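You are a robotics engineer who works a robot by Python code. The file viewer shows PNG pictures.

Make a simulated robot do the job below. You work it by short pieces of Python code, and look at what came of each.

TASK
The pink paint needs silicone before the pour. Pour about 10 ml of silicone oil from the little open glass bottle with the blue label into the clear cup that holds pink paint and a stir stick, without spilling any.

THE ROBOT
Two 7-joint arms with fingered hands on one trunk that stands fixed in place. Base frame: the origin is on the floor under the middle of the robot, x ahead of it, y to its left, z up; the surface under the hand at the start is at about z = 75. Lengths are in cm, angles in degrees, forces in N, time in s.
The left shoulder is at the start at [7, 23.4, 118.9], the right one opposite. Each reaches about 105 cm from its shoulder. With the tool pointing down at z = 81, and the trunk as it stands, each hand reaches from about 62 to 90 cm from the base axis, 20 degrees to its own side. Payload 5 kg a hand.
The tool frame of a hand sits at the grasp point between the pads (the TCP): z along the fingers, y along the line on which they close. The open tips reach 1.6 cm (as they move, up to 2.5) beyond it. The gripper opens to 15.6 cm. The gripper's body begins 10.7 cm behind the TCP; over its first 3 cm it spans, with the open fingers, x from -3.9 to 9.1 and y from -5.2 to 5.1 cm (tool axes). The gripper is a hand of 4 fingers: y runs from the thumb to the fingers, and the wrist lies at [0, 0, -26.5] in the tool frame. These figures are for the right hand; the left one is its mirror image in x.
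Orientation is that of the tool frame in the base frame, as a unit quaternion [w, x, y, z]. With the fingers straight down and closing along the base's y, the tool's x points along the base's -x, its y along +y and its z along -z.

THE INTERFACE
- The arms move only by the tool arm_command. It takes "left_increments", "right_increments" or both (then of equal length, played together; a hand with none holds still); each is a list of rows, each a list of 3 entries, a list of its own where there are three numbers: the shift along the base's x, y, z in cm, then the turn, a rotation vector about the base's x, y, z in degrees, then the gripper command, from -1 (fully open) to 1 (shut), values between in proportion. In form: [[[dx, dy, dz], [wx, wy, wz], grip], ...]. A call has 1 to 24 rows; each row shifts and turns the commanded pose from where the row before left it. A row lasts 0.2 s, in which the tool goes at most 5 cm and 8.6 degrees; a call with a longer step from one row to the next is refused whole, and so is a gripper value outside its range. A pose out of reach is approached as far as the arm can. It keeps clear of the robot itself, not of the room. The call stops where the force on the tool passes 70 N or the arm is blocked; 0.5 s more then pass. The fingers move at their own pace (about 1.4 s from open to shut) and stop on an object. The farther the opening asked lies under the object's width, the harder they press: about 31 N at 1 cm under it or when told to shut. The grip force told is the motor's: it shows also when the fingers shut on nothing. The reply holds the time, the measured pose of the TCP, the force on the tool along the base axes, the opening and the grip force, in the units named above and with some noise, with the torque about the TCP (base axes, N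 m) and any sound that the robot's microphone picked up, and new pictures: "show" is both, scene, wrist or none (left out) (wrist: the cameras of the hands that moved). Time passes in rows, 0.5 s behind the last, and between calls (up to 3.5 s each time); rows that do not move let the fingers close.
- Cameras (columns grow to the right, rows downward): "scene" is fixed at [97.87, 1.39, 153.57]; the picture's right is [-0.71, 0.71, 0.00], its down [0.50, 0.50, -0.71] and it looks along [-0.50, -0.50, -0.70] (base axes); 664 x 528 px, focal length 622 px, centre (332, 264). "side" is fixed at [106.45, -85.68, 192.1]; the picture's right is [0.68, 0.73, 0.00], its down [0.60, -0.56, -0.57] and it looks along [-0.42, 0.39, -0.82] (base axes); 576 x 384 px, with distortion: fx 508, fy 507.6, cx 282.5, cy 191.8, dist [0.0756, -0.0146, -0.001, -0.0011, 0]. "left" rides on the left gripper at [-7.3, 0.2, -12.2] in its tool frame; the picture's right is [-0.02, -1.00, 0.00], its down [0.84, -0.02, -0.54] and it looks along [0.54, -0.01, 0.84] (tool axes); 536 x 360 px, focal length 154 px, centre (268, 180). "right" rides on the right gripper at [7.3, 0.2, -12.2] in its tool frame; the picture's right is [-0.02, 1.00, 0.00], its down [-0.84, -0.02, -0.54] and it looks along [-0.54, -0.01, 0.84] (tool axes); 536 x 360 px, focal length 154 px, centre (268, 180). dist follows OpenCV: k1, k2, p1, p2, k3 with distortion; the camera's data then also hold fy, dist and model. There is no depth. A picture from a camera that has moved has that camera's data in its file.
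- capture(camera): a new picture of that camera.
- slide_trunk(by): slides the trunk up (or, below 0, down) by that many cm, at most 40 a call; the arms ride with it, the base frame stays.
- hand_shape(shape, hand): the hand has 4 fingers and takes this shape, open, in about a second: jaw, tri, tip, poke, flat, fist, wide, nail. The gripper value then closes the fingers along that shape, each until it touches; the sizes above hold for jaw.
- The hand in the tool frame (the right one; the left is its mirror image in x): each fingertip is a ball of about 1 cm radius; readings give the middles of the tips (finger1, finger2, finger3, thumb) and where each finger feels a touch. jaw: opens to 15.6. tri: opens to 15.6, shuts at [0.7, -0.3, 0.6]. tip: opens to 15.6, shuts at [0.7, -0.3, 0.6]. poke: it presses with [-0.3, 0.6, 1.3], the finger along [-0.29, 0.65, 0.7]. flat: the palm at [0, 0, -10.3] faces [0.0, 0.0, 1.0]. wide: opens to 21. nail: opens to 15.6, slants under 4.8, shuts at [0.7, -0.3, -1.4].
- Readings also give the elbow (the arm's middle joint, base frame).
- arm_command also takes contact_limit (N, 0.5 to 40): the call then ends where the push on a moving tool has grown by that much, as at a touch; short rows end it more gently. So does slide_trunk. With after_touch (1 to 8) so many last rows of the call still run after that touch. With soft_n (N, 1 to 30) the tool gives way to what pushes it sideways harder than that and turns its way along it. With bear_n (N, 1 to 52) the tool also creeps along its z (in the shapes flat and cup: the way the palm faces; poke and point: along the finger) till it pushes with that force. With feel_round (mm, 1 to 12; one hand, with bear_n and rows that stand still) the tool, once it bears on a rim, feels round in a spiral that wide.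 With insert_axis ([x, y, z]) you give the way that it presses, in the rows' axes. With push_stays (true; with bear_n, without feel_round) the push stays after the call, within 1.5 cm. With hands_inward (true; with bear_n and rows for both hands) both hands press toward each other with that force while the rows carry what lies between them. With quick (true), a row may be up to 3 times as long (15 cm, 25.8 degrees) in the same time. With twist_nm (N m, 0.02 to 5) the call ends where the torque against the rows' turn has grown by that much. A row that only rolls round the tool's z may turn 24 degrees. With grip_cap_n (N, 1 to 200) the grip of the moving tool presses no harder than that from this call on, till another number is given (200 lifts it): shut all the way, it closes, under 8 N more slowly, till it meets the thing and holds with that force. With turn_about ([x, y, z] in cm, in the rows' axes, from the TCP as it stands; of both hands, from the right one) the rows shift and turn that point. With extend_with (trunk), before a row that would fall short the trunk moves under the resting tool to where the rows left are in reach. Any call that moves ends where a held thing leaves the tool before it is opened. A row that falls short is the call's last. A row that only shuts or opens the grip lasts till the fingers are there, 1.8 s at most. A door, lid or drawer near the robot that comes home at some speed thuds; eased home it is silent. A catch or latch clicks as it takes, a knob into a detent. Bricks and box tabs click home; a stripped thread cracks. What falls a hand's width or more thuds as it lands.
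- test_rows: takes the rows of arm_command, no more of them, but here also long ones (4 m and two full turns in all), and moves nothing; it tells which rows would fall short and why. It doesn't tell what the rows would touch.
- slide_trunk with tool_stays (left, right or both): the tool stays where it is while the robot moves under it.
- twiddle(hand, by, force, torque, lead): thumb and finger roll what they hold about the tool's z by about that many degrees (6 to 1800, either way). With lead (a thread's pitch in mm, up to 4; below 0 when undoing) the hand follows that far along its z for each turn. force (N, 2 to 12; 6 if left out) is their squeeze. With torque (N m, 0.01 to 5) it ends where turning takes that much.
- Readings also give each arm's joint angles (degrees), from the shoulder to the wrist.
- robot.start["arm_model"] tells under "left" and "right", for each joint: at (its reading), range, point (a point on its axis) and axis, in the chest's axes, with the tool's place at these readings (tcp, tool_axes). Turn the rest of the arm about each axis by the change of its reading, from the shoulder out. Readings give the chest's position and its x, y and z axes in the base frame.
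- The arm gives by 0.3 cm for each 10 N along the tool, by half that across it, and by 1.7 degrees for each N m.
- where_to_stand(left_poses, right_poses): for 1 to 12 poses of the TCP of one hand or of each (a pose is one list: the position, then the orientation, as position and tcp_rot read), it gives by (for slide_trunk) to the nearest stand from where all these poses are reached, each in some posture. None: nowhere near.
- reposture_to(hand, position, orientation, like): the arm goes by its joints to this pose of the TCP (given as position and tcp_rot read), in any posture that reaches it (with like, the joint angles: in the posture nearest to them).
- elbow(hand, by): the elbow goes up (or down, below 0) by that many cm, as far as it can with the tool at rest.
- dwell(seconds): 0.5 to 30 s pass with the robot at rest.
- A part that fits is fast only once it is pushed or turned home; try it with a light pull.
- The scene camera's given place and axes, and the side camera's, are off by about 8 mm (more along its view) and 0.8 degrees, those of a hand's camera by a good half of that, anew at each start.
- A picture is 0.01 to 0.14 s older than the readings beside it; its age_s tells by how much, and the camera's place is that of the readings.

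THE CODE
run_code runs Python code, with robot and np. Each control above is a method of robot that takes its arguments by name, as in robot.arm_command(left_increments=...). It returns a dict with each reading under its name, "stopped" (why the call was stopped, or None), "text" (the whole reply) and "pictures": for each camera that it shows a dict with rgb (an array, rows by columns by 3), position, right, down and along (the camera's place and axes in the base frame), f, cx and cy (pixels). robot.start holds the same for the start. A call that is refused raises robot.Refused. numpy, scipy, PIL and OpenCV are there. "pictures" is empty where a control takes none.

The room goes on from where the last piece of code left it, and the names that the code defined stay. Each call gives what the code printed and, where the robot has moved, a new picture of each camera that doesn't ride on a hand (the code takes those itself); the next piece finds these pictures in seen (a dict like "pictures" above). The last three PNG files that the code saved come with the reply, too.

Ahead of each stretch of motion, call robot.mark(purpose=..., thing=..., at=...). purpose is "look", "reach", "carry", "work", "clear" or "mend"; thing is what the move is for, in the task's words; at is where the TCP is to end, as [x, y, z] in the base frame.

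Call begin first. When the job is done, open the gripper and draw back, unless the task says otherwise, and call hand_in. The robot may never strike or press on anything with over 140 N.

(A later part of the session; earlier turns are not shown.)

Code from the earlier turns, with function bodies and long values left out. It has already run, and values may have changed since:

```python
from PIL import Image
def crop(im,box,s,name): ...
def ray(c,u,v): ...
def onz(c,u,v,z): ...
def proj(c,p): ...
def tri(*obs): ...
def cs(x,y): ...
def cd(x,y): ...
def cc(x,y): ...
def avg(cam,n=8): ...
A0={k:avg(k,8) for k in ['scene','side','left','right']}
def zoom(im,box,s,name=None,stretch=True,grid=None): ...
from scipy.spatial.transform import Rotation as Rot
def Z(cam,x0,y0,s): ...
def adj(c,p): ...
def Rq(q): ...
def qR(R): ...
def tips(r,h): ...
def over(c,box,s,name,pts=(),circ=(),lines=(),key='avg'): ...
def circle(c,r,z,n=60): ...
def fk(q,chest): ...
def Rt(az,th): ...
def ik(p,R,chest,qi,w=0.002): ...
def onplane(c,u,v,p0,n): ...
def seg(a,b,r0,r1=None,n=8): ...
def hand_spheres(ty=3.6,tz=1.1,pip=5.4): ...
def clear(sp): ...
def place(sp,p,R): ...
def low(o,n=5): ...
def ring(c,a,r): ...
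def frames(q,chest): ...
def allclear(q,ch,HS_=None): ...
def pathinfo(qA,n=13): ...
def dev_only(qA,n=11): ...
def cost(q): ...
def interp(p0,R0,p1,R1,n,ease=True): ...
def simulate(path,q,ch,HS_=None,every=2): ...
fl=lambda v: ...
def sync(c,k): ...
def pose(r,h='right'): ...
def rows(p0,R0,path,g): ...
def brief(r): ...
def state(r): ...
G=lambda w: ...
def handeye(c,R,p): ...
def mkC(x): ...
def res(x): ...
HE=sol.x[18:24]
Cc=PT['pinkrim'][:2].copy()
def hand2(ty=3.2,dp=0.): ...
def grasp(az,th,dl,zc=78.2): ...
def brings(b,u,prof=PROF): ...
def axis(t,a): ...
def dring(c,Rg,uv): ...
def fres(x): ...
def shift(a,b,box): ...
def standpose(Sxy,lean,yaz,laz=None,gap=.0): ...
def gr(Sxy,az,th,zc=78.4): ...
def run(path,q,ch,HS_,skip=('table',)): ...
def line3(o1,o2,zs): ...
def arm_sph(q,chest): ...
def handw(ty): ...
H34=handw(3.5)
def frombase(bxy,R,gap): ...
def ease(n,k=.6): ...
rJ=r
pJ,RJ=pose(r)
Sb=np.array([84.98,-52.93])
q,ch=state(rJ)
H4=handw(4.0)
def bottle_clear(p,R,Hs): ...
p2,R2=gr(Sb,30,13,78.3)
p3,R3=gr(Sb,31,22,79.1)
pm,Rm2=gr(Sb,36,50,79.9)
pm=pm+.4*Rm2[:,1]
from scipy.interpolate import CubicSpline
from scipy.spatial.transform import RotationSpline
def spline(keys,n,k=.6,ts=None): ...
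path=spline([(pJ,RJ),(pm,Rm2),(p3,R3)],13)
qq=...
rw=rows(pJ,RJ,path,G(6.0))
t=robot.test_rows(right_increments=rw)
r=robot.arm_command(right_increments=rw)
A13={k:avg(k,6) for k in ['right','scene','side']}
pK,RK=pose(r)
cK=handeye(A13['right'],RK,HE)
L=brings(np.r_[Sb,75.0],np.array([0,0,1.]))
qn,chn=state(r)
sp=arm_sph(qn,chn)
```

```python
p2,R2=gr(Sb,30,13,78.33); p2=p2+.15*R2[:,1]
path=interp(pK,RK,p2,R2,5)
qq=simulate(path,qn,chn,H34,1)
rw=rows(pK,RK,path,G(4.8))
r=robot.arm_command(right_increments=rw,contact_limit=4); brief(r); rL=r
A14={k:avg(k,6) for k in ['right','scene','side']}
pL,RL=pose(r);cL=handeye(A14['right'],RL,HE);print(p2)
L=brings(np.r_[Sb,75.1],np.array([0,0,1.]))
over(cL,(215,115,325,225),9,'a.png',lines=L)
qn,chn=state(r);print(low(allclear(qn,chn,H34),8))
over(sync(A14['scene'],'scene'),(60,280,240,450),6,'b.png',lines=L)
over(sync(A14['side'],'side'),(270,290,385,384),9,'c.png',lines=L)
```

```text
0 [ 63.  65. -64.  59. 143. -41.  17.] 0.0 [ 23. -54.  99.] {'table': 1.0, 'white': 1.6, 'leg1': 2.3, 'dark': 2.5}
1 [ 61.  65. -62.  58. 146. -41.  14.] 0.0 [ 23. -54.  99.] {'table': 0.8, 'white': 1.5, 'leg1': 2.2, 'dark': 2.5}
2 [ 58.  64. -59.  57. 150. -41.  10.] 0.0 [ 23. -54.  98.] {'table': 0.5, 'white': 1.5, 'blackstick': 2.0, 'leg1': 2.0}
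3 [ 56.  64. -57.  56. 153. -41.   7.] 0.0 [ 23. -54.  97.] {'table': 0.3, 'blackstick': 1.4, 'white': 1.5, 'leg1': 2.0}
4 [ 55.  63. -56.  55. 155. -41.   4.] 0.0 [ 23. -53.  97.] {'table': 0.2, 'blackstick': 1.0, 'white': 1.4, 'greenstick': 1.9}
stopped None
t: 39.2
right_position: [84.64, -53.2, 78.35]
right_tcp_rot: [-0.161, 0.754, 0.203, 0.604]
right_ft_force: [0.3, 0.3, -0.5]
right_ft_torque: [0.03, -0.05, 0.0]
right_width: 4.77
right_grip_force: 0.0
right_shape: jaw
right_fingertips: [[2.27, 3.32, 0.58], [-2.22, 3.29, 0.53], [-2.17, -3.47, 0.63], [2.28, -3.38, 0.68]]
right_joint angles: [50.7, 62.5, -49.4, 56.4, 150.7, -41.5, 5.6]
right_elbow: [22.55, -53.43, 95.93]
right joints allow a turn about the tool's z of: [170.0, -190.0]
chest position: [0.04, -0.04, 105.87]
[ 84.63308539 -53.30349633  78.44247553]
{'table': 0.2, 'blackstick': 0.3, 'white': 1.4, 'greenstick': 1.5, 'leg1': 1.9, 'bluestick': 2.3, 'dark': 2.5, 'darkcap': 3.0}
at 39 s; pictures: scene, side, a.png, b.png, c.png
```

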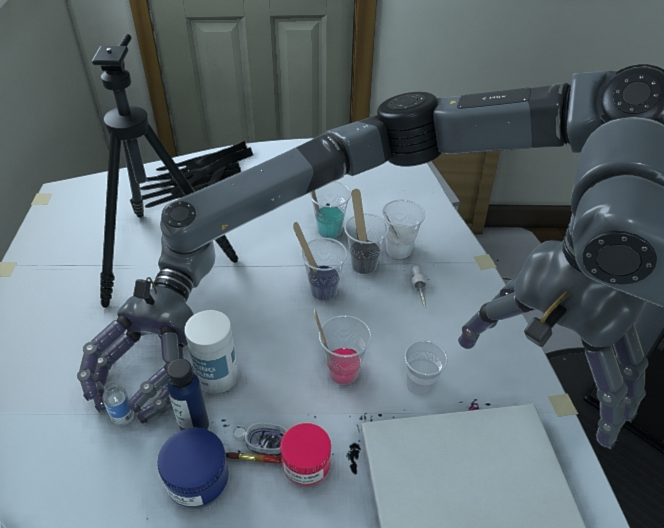

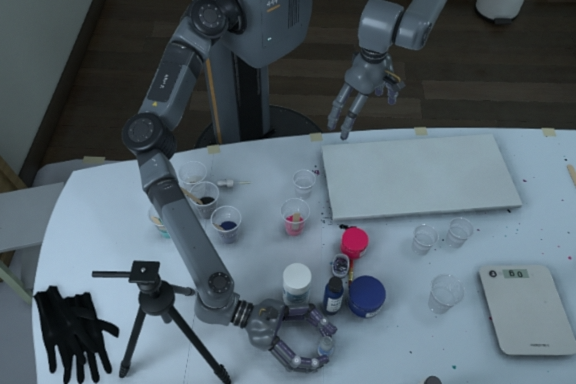

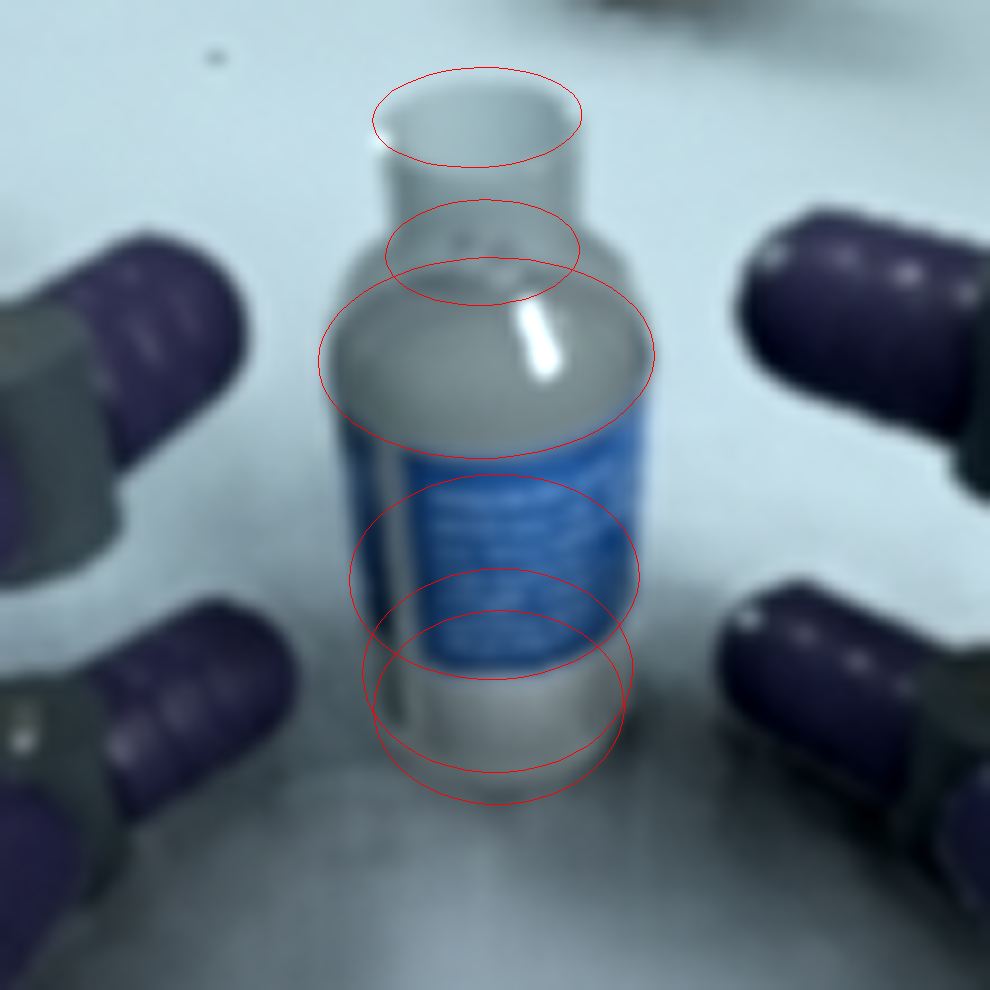

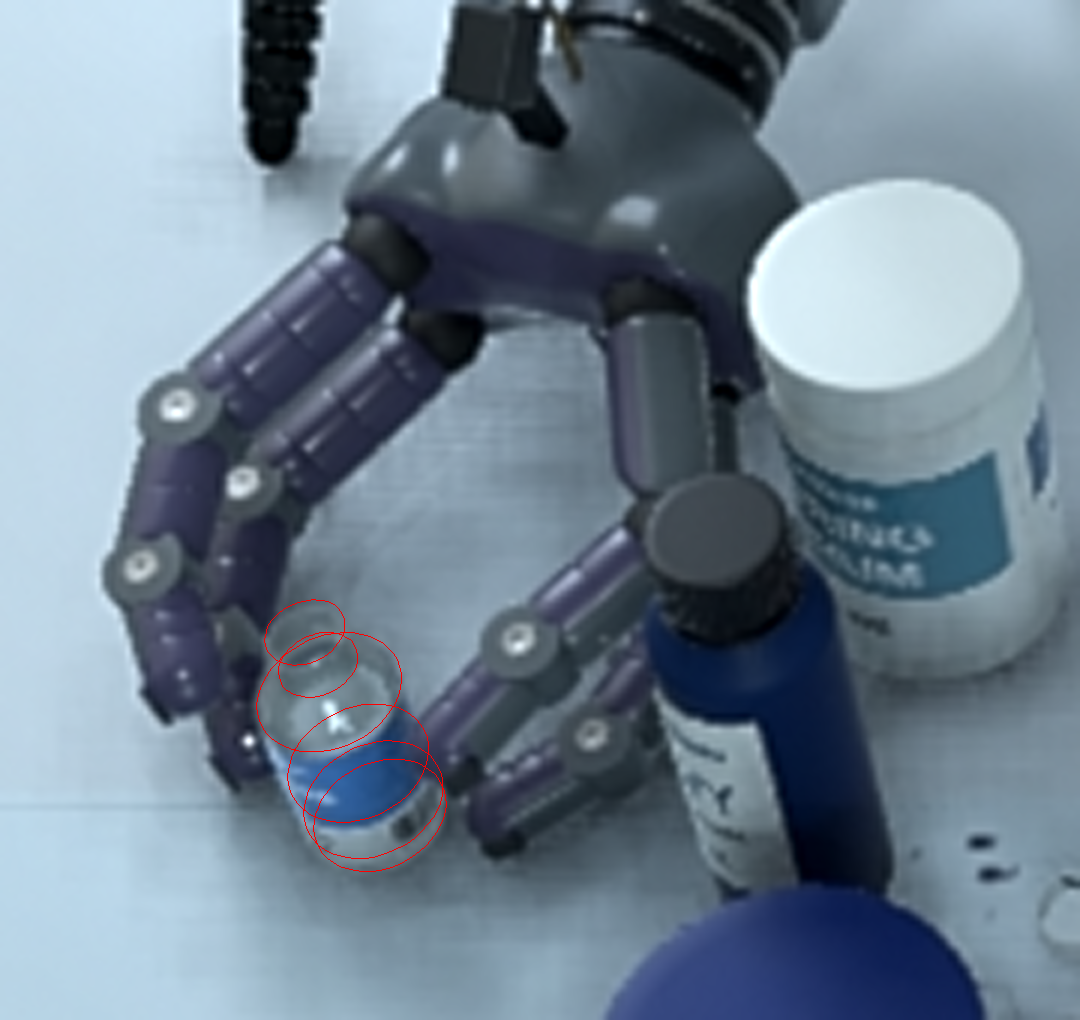

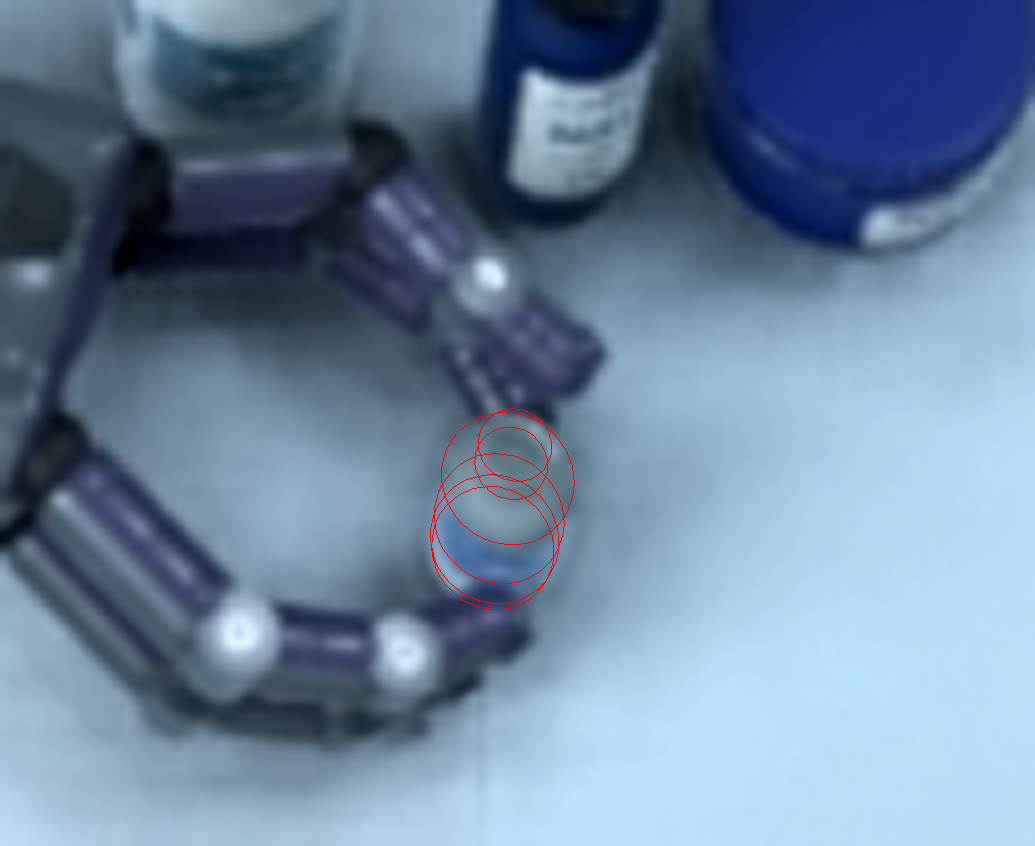

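```python
for n,box in dict(black=(350,187,366,225),blue=(290,219,314,255),green=(303,172,320,200),white=(186,312,236,350),dark=(165,357,195,385)).items():
    print(n,shift(A0['scene']['avg'],A14['scene']['avg'],box))
rw=[[[0,0,0],[0,0,0],G(3.8)],[[0,0,0],[0,0,0],1.0],[[0,0,0],[0,0,0],1.0]]
r=robot.arm_command(right_increments=rw,grip_cap_n=12); brief(r); rM=r
A15={k:avg(k,6) for k in ['right','scene','side']}
pM,RM=pose(r);cM=handeye(A15['right'],RM,HE)
over(cM,(215,115,325,225),9,'a.png',lines=L)
over(sync(A15['scene'],'scene'),(70,360,170,440),11,'b.png',lines=L)
```

```text
black (0.9758, array([-0.106, -0.146], dtype=float32))
blue (0.9613, array([-0.117, -0.228], dtype=float32))
Traceback (most recent call last):
  File "code48", line 3, in <module>
    print(n,shift(A0['scene']['avg'],A14['scene']['avg'],box))
            ~~~~~^^^^^^^^^^^^^^^^^^^^^^^^^^^^^^^^^^^^^^^^^^^^
  File "code34", line 9, in shift
    cc,w=cv2.findTransformECC(A,Bm,w,cv2.MOTION_TRANSLATION,(3,100,1e-6),None,1); return round(cc,4),w[:,2].round(3)
         ~~~~~~~~~~~~~~~~~~~~^^^^^^^^^^^^^^^^^^^^^^^^^^^^^^^^^^^^^^^^^^^^^^^^^^^
cv2.error: OpenCV(4.12.0) /io/opencv/modules/video/src/ecc.cpp:574: error: (-7:Iterations do not converge) NaN encountered. in function 'findTransformECC'
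at 39 s; pictures: none, as the robot has not moved
```

```python
a=zoom(A0['scene']['avg'],(285,160,435,310),4);b=zoom(A14['scene']['avg'],(285,160,435,310),4)
Image.fromarray(np.hstack([a,b])).save('c.png')
rw=[[[0,0,0],[0,0,0],G(3.8)],[[0,0,0],[0,0,0],1.0],[[0,0,0],[0,0,0],1.0]]
r=robot.arm_command(right_increments=rw,grip_cap_n=12); brief(r); rM=r
A15={k:avg(k,6) for k in ['right','scene','side']}
pM,RM=pose(r);cM=handeye(A15['right'],RM,HE)
over(cM,(215,115,325,225),9,'a.png',lines=L)
over(sync(A15['scene'],'scene'),(70,360,170,440),11,'b.png',lines=L)
```

```text
stopped None
t: 40.9
right_position: [84.54, -53.2, 78.39]
right_tcp_rot: [-0.161, 0.754, 0.203, 0.604]
right_ft_force: [-0.5, 0.9, 0.1]
right_mean force: [0.01, 0.01, -0.02]
right_ft_torque: [-0.01, 0.0, -0.01]
right_width: 2.69
right_grip_force: 11.9
right_shape: jaw
right_fingertips: [[2.21, 2.14, 0.55], [-2.23, 2.14, 0.64], [-2.21, -2.17, 0.63], [2.18, -2.21, 0.61]]
right_touch: [[2.24, 1.53, 0.57], [-2.22, 1.49, 0.77], [-2.21, -1.44, 0.74], [2.04, -1.62, 0.39]]
right_joint angles: [50.8, 62.5, -49.5, 56.5, 150.7, -41.5, 5.7]
right_elbow: [22.59, -53.14, 95.62]
right joints allow a turn about the tool's z of: [170.0, -190.0]
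chest position: [-0.0, -0.01, 105.87]
at 41 s; pictures: scene, side, c.png, a.png, b.png
```

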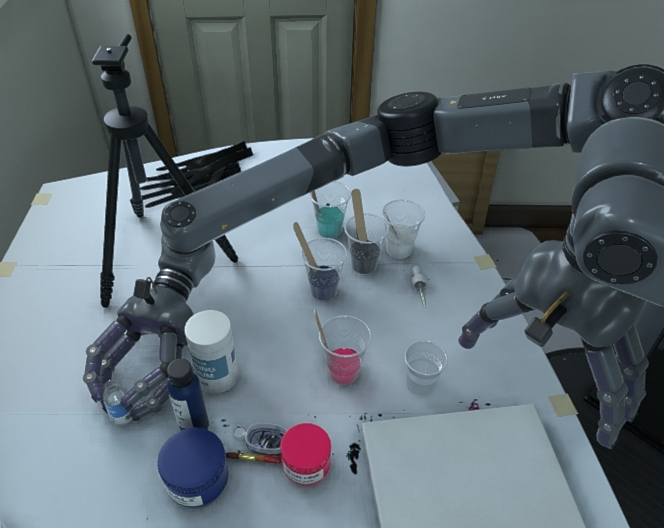

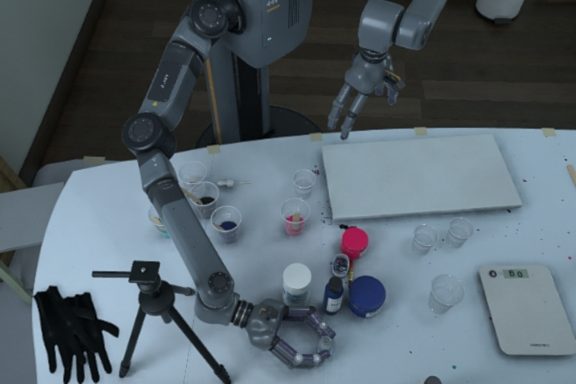

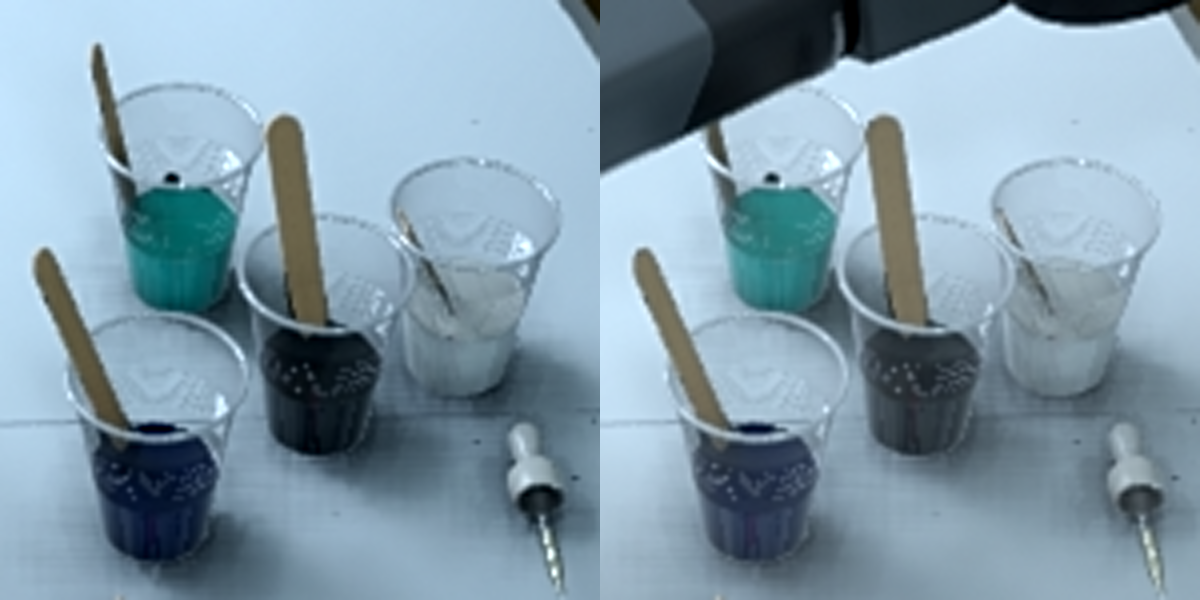

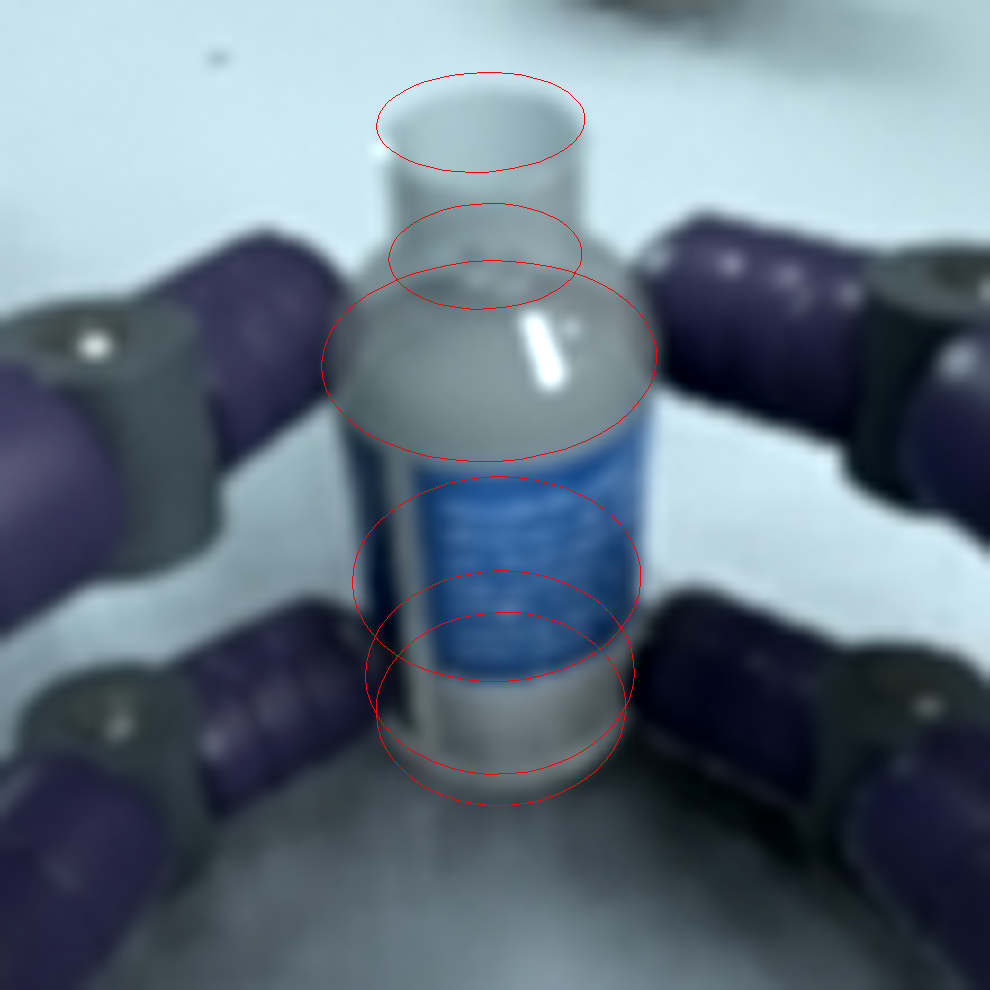

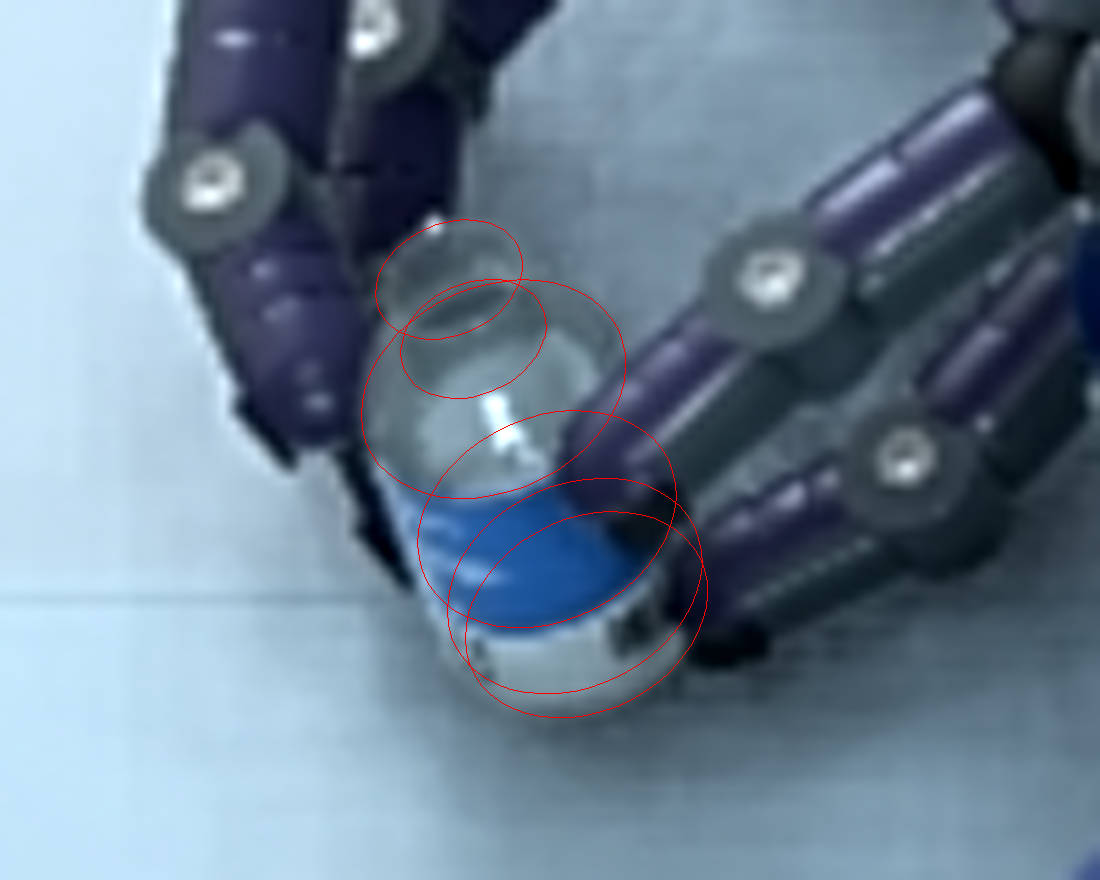

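```python
robot.mark(purpose='carry',thing='little glass bottle with the blue label',at=[54.,-37.,90.])
r=robot.arm_command(right_increments=[[[0,0,.3],[0,0,0],1.]]+[[[0,0,0],[0,0,0],1.]]*4); brief(r); rN=r
A16={k:avg(k,6) for k in ['right','scene']}
print('label',shift(A15['right']['avg'],A16['right']['avg'],(257,160,284,196)),'neck',shift(A15['right']['avg'],A16['right']['avg'],(252,120,286,146)))
a=zoom(A15['right']['avg'],(235,115,305,215),8);b=zoom(A16['right']['avg'],(235,115,305,215),8)
Image.fromarray(np.hstack([a,b])).save('a.png')
```

```text
stopped None
t: 42.0
right_position: [84.64, -53.26, 78.65]
right_tcp_rot: [-0.161, 0.754, 0.203, 0.604]
right_ft_force: [-0.3, 0.2, -0.2]
right_mean force: [0.13, -0.31, -0.66]
right_ft_torque: [-0.02, -0.02, 0.02]
right_width: 2.69
right_grip_force: 11.8
right_shape: jaw
right_fingertips: [[2.21, 2.14, 0.55], [-2.23, 2.14, 0.64], [-2.21, -2.17, 0.63], [2.18, -2.21, 0.61]]
right_touch: [[2.24, 1.54, 0.5], [-2.11, 1.54, 0.79], [-2.23, -1.46, 0.74], [2.2, -1.58, 0.31]]
right_joint angles: [49.6, 62.5, -47.3, 57.5, 148.6, -41.3, 7.1]
right_elbow: [22.36, -53.37, 95.51]
right joints allow a turn about the tool's z of: [170.0, -190.0]
chest position: [0.06, 0.04, 105.76]
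label (0.989, array([0.111, 0.037], dtype=float32)) neck (0.9148, array([0.124, 0.483], dtype=float32))
at 42 s; pictures: scene, side, a.png
```

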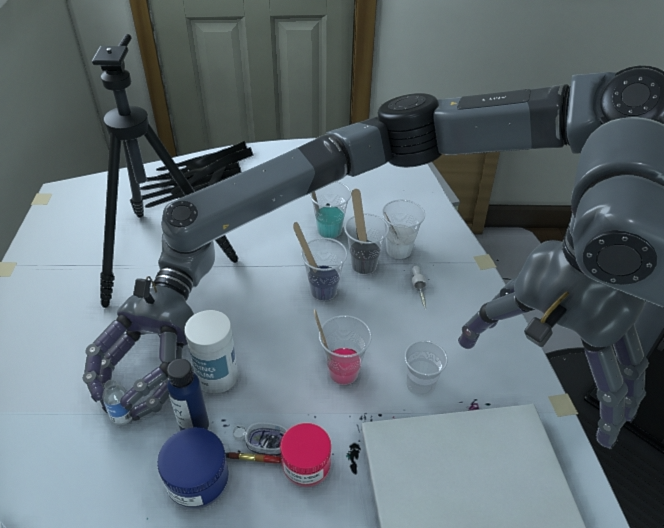

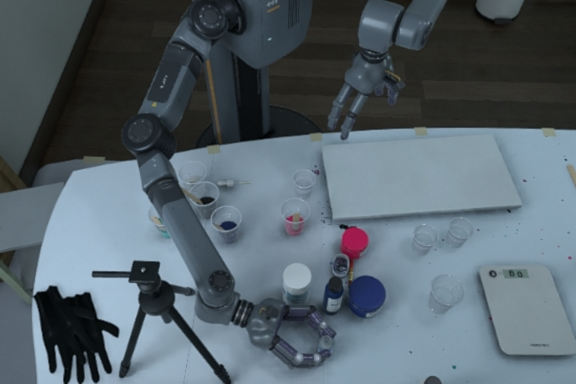

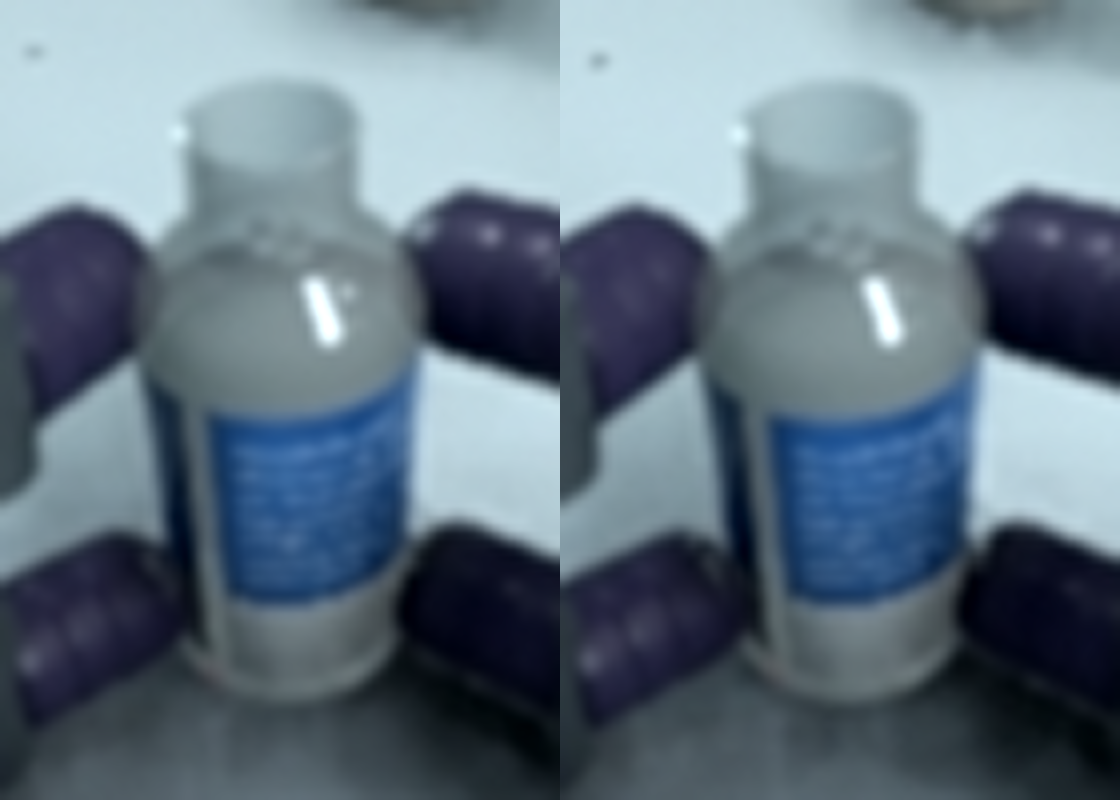

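```python
q,ch=state(rN);pN,RN=pose(rN)
bT2=(np.r_[Sb,75.08]-pM)@RM; uT=np.array([0,0,1.])@RM
uT=Rot.from_rotvec([0,np.radians(.8),0]).apply(uT); 
gc=(np.r_[Sb,78.3]-pM)@RM; bT2=gc-uT*3.22
wT=np.cross(uT,[0,1.,0]);wT/=np.linalg.norm(wT)
HB=7.6; lipT=bT2+uT*HB+wT*.8
print(bT2,uT,wT,lipT,np.degrees(np.arctan2(-uT[2],uT[0])))
TH0=np.degrees(np.arctan2(-uT[2],uT[0]))
BS=np.array([np.r_[bT2+uT*h,r_] for h,r_ in [(1.2,1.75),(1.7,1.65),(2.4,1.65),(3.2,1.65),(4,1.65),(4.9,1.65),(6.3,.92),(6.9,.92)]])
HH=np.vstack([handw(2.2),BS])
RIM=84.2
def pour(tau,az=10,off=-.5,h=None):
    R=Rt(az,TH0+tau)
    if h is None: h=np.interp(tau,[40,50,60,70,80,90,110],[6.2,5.0,4.0,3.2,2.5,2.1,2.])
    f=np.array([np.cos(np.radians(az)),np.sin(np.radians(az))])
    return np.r_[Cc+off*f,RIM+h]-R@lipT,R
keys=[(pN,RN),(pN+[.2,-.2,6],Rt(29,25)),(pN+[-2,1,15.5],Rt(24,35)),(np.array([68,-44,99.5]),Rt(16,48)),(np.array([55.5,-37.3,96]),Rt(11,58)),pour(52)]
path=spline(keys,24,.5)
qq=q.copy()
for p,R in path+[pour(t_) for t_ in (60,70,80,90,100)]:
    qq,e=ik(p,R,ch,qq); print(p.round(1),qq.round(0),round(e,2),fk(qq,ch)[2][3].round(0),low(allclear(qq,ch,HH),3))
rw=rows(pN,RN,path,1.)
print(max(np.linalg.norm(x[0]) for x in rw),max(np.linalg.norm(x[1]) for x in rw))
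print(robot.test_rows(right_increments=rw)['text'])
```

```text
[-3.10658542 -0.02165841  1.27185036] [ 0.97259595  0.00243488 -0.2324891 ] [ 0.23248979 -0.          0.97259884] [ 4.47113566e+00 -3.15336315e-03  2.83012293e-01] 13.44370028519808
[ 84.7 -53.3  79.5] [ 52.  64. -50.  59. 146. -41.  11.] 0.0 [ 22. -54.  96.] {'table': 0.6, 'blackstick': 1.0, 'white': 1.8}
[ 84.8 -53.4  80.5] [ 55.  65. -52.  61. 142. -40.  16.] 0.0 [ 22. -54.  97.] {'table': 1.6, 'white': 1.9, 'leg1': 2.0}
[ 84.8 -53.4  81.8] [ 58.  66. -55.  63. 137. -40.  23.] 0.0 [ 22. -54.  98.] {'white': 2.0, 'leg1': 2.3, 'dark': 2.8}
[ 84.9 -53.5  83.3] [ 61.  67. -58.  65. 131. -40.  30.] 0.0 [ 22. -55. 100.] {'white': 2.0, 'leg1': 2.6, 'dark': 2.9}
[ 84.8 -53.5  85.2] [ 65.  68. -61.  68. 125. -41.  37.] 0.0 [ 22. -55. 101.] {'white': 1.9, 'darkcap': 3.0, 'leg1': 3.3}
[ 84.6 -53.4  87.4] [ 69.  69. -63.  71. 119. -43.  45.] 0.0 [ 22. -55. 102.] {'white': 2.1, 'dark': 3.4, 'hub': 3.6}
[ 84.2 -53.1  90. ] [ 72.  71. -65.  74. 113. -45.  53.] 0.0 [ 21. -55. 103.] {'darkcap': 3.5, 'white': 3.6, 'dark': 4.0}
[ 83.4 -52.7  92.6] [ 75.  72. -66.  78. 107. -47.  61.] 0.0 [ 21. -56. 104.] {'darkcap': 3.8, 'dark': 5.4, 'white': 5.6}
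[ 82.2 -52.   94.8] [ 77.  74. -66.  82. 102. -49.  69.] 0.0 [ 20. -56. 104.] {'darkcap': 4.8, 'dark': 6.8, 'white': 7.0}
[ 80.3 -50.9  96.6] [ 79.  76. -66.  88.  98. -52.  76.] 0.0 [ 18. -57. 105.] {'darkcap': 5.5, 'white': 7.8, 'dark': 7.9}
[ 77.9 -49.6  97.9] [ 80.  79. -66.  94.  95. -55.  83.] 0.0 [ 17. -57. 105.] {'darkcap': 6.2, 'white': 7.7, 'dark': 8.5}
[ 75.  -48.   98.8] [ 81.  82. -66. 101.  92. -58.  89.] 0.0 [ 15. -58. 106.] {'darkcap': 7.0, 'white': 8.0, 'dark': 9.4}
[ 71.9 -46.2  99.3] [ 82.  86. -66. 108.  90. -61.  95.] 0.0 [ 13. -58. 106.] {'darkcap': 8.5, 'white': 8.5, 'dark': 10.6}
[ 68.7 -44.4  99.5] [ 82.  89. -65. 114.  89. -63. 101.] 0.0 [ 11. -58. 107.] {'pinkstick': 9.0, 'white': 9.0, 'darkcap': 10.7}
[ 65.5 -42.6  99.5] [ 83.  92. -65. 120.  89. -66. 106.] 0.0 [  9. -59. 107.] {'pinkstick': 7.1, 'white': 10.3, 'pinkcup': 13.1}
[ 62.4 -40.8  99.3] [ 83.  94. -64. 126.  89. -69. 110.] 0.0 [  7. -59. 107.] {'pinkstick': 5.4, 'pinkcup': 11.7, 'white': 12.1}
[ 59.7 -39.4  98.7] [ 83.  97. -64. 131.  89. -71. 114.] 0.0 [  6. -59. 107.] {'pinkstick': 4.4, 'pinkcup': 10.8, 'white': 13.9}
[ 57.4 -38.2  97.7] [ 83.  99. -64. 135.  90. -72. 117.] 0.0 [  5. -58. 107.] {'pinkstick': 4.3, 'pinkcup': 9.8, 'bluestick': 13.8}
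[ 55.7 -37.4  96.2] [ 83. 100. -64. 137.  90. -73. 119.] 0.0 [  4. -58. 108.] {'pinkstick': 4.4, 'pinkcup': 8.4, 'bluestick': 13.1}
[ 54.5 -36.9  94.5] [ 82. 101. -65. 139.  89. -73. 120.] 0.0 [  3. -58. 108.] {'pinkstick': 4.1, 'pinkcup': 6.7, 'bluecup': 11.5}
[ 53.6 -36.7  92.5] [ 81. 102. -66. 141.  88. -73. 121.] 0.0 [  3. -58. 108.] {'pinkstick': 3.1, 'pinkcup': 4.8, 'bluecup': 9.8}
[ 53.  -36.6  90.6] [ 80. 102. -68. 141.  87. -72. 121.] 0.0 [  3. -58. 108.] {'pinkstick': 2.6, 'pinkcup': 3.1, 'bluecup': 8.3}
[ 52.5 -36.6  88.9] [ 78. 103. -69. 142.  86. -72. 122.] 0.0 [  3. -58. 108.] {'pinkcup': 1.7, 'pinkstick': 2.8, 'bluecup': 6.9}
[ 52.1 -36.6  87.4] [ 77. 103. -70. 142.  85. -71. 122.] 0.0 [  3. -58. 108.] {'pinkcup': 0.9, 'pinkstick': 3.0, 'bluecup': 5.9}
[ 51.9 -36.7  87.2] [ 78.  96. -69. 137.  89. -81. 122.] 0.0 [  7. -59. 107.] {'pinkcup': 1.0, 'pinkstick': 3.0, 'bluecup': 6.0}
[ 51.8 -36.7  87.2] [ 79.  88. -68. 130.  93. -93. 123.] 0.0 [ 12. -58. 106.] {'pinkcup': 1.0, 'pinkstick': 3.1, 'bluecup': 6.2}
[ 51.8 -36.7  87.3] [  80.   80.  -68.  123.   97. -104.  123.] 0.0 [ 16. -57. 105.] {'pinkcup': 1.0, 'pinkstick': 3.0, 'bluecup': 6.6}
[ 52.  -36.7  87.6] [  82.   72.  -69.  115.  101. -114.  124.] 0.0 [ 21. -56. 105.] {'pinkcup': 1.2, 'pinkstick': 2.7, 'small': 6.7}
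[ 52.3 -36.6  88.3] [ 108.   66. -101.  105.  111. -114.  122.] 0.0 [ 24. -54. 111.] {'pinkcup': 1.7, 'pinkstick': 2.0, 'small': 6.9}
3.7343509742137186 3.0260730239373896
every row is in reach
right fingertips at the last pose, as now bent (base frame): [[54.6, -38.3, 87.8], [50.7, -39.0, 86.0], [49.9, -34.7, 86.0], [53.8, -34.0, 87.8]]
at 42 s; pictures: scene, side
```

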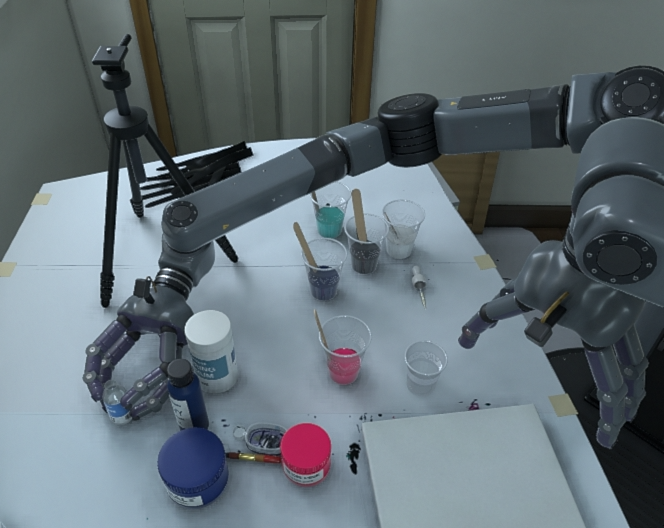

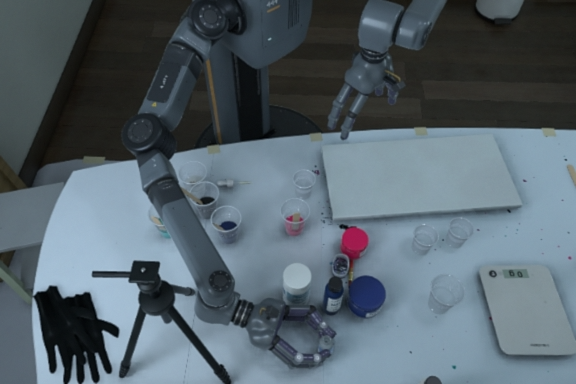

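```python
for dz in (0,4,8,12,15): print(dz,low(allclear(q,ch+[0,0,dz],HH),5))
DZ=14;ch2=ch+[0,0,DZ];pS=pN+[0,0,DZ]
AZ=22
keys=[(pS,RN),(pS+[-2.5,1.6,4.2],Rt(27,25)),(np.array([68,-44,99.]),Rt(24,45)),(np.array([55.5,-38,95.5]),Rt(AZ,58)),pour(52,AZ,h=5.3)]
path=spline(keys,20,.6)
qq=q.copy()
for p,R in path+[pour(t_,AZ) for t_ in (60,70,80,90,100)]:
    qq,e=ik(p,R,ch2,qq); print(p.round(1),qq.round(0),round(e,2),fk(qq,ch2)[2][3].round(0),low(allclear(qq,ch2,HH),3))
```

```text
0 {'table': -0.0, 'blackstick': 0.1, 'greenstick': 1.5, 'white': 1.6, 'leg1': 2.1}
4 {'white': 1.6, 'leg1': 1.7, 'dark': 2.7, 'darkcap': 3.2, 'blackstick': 3.4}
8 {'leg1': 1.5, 'white': 1.6, 'dark': 3.0, 'darkcap': 3.3, 'hub': 4.4}
12 {'leg1': 1.8, 'white': 3.0, 'hub': 3.4, 'darkcap': 3.5, 'dark': 4.1}
15 {'leg1': 2.3, 'hub': 2.7, 'darkcap': 4.6, 'column': 4.8, 'leg2': 5.0}
[ 84.4 -53.1  93.3] [ 51.  64. -49.  60. 147. -40.  11.] 0.0 [ 22. -54. 110.] {'leg1': 2.4, 'hub': 2.8, 'darkcap': 4.4}
[ 84.  -52.8  94.2] [ 52.  67. -52.  65. 143. -37.  17.] 0.0 [ 21. -55. 112.] {'hub': 2.7, 'leg1': 3.1, 'darkcap': 4.7}
[ 83.5 -52.5  95.2] [ 55.  70. -56.  70. 138. -35.  24.] 0.0 [ 20. -55. 113.] {'hub': 3.3, 'leg1': 4.4, 'darkcap': 5.1}
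[ 82.7 -52.   96.2] [ 58.  73. -60.  75. 132. -33.  34.] 0.0 [ 19. -56. 114.] {'hub': 4.3, 'darkcap': 5.7, 'leg1': 6.7}
[ 81.7 -51.4  97.2] [ 61.  75. -63.  81. 123. -32.  44.] 0.0 [ 18. -57. 115.] {'hub': 5.6, 'darkcap': 6.2, 'column': 8.4}
[ 80.2 -50.5  98. ] [ 63.  78. -65.  87. 115. -33.  54.] 0.0 [ 17. -57. 116.] {'darkcap': 6.5, 'hub': 7.3, 'dark': 8.9}
[ 78.2 -49.4  98.6] [ 64.  81. -66.  93. 108. -34.  64.] 0.0 [ 15. -58. 117.] {'darkcap': 6.6, 'white': 8.5, 'dark': 9.0}
[ 75.8 -48.1  98.9] [ 64.  85. -67.  99. 102. -36.  72.] 0.0 [ 13. -58. 118.] {'darkcap': 6.8, 'white': 8.2, 'dark': 9.3}
[ 73.  -46.6  99.1] [ 64.  88. -67. 106.  97. -38.  79.] 0.0 [ 11. -58. 119.] {'darkcap': 7.6, 'white': 8.3, 'dark': 9.9}
[ 69.9 -45.   99. ] [ 64.  92. -67. 112.  93. -40.  85.] 0.0 [  9. -59. 120.] {'white': 8.3, 'pinkstick': 9.2, 'darkcap': 9.3}
[ 66.7 -43.3  99. ] [ 64.  95. -67. 119.  90. -42.  90.] 0.0 [  7. -59. 121.] {'pinkstick': 7.3, 'white': 9.1, 'darkcap': 11.8}
[ 63.5 -41.7  98.8] [ 64.  99. -67. 125.  88. -44.  95.] 0.0 [  5. -58. 122.] {'pinkstick': 5.6, 'white': 10.7, 'pinkcup': 11.7}
[ 60.6 -40.2  98.3] [ 63. 102. -67. 130.  86. -46.  99.] 0.0 [  4. -58. 123.] {'pinkstick': 4.2, 'pinkcup': 10.5, 'white': 12.4}
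[ 58.1 -39.   97.5] [ 63. 104. -67. 134.  85. -48. 102.] 0.0 [  3. -58. 123.] {'pinkstick': 3.8, 'pinkcup': 9.6, 'bluestick': 13.6}
[ 56.1 -38.2  96.1] [ 62. 105. -68. 137.  83. -49. 104.] 0.0 [  2. -58. 124.] {'pinkstick': 3.9, 'pinkcup': 8.3, 'bluestick': 12.6}
[ 54.7 -37.8  94.4] [ 61. 105. -69. 138.  81. -50. 106.] 0.0 [  2. -58. 124.] {'pinkstick': 3.9, 'pinkcup': 6.6, 'bluecup': 11.3}
[ 53.8 -37.6  92.5] [ 59. 105. -70. 138.  79. -50. 107.] 0.0 [  2. -58. 124.] {'pinkstick': 2.7, 'pinkcup': 4.8, 'bluecup': 9.6}
[ 53.2 -37.6  90.7] [ 58. 104. -71. 138.  78. -50. 108.] 0.0 [  3. -58. 124.] {'pinkstick': 2.1, 'pinkcup': 3.2, 'bluecup': 8.1}
[ 52.7 -37.6  89.1] [ 57. 103. -72. 138.  76. -50. 108.] 0.0 [  3. -58. 123.] {'pinkcup': 1.9, 'pinkstick': 2.2, 'bluecup': 6.8}
[ 52.4 -37.6  87.9] [ 56. 103. -73. 138.  75. -50. 109.] 0.0 [  4. -58. 123.] {'pinkcup': 1.2, 'pinkstick': 2.4, 'bluecup': 5.8}
[ 52.2 -37.7  87.2] [ 57.  97. -71. 134.  78. -62. 109.] 0.0 [  7. -59. 121.] {'pinkcup': 1.0, 'pinkstick': 2.5, 'bluecup': 5.6}
[ 52.1 -37.7  87.2] [ 59.  89. -69. 129.  81. -77. 109.] 0.0 [ 11. -58. 119.] {'pinkcup': 1.0, 'pinkstick': 2.5, 'bluecup': 5.8}
[ 52.1 -37.7  87.3] [ 62.  81. -69. 123.  84. -90. 109.] 0.0 [ 15. -57. 117.] {'pinkcup': 1.0, 'pinkstick': 2.3, 'bluecup': 6.2}
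[ 52.3 -37.6  87.6] [  64.   72.  -70.  115.   86. -102.  110.] 0.0 [ 20. -56. 115.] {'pinkcup': 1.2, 'pinkstick': 1.8, 'bluecup': 6.8}
[ 52.6 -37.5  88.3] [  67.   65.  -71.  107.   88. -113.  111.] 0.0 [ 24. -54. 114.] {'pinkstick': 1.2, 'pinkcup': 1.7, 'small': 7.3}
at 42 s; pictures: none, as the robot has not moved
```

```python
r=robot.slide_trunk(by=14); brief(r); rO=r
A17={k:avg(k,6) for k in ['right','scene','side','left']}
print('label',shift(A16['right']['avg'],A17['right']['avg'],(257,160,284,196)))
a=zoom(A16['right']['avg'],(235,115,305,215),8);b=zoom(A17['right']['avg'],(235,115,305,215),8)
Image.fromarray(np.hstack([a,b])).save('a.png')
a=zoom(A0['scene']['avg'],(70,380,170,480),6);b=zoom(A17['scene']['avg'],(70,380,170,480),6)
Image.fromarray(np.hstack([a,b])).save('b.png')
zoom(A17['right']['avg'],(190,170,350,295),7,'c.png')
```

```text
stopped None
t: 44.4
right_position: [84.71, -53.19, 92.52]
right_tcp_rot: [-0.161, 0.754, 0.202, 0.604]
right_ft_force: [-0.3, -0.1, -1.7]
right_ft_torque: [-0.01, -0.03, 0.02]
right_width: 2.69
right_grip_force: 11.8
right_shape: jaw
right_fingertips: [[2.21, 2.14, 0.55], [-2.23, 2.14, 0.64], [-2.21, -2.17, 0.63], [2.18, -2.21, 0.61]]
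right_touch: [[2.17, 1.48, 0.5], [-2.16, 1.45, 0.75], [-2.15, -1.48, 0.74], [2.12, -1.59, 0.33]]
right_joint angles: [49.3, 62.5, -47.0, 57.5, 148.5, -41.3, 7.1]
right_elbow: [22.59, -53.25, 109.4]
chest position: [0.11, 0.03, 119.74]
label (0.9007, array([ 0.046, -0.579], dtype=float32))
at 44 s; pictures: scene, side, a.png, b.png, c.png
```

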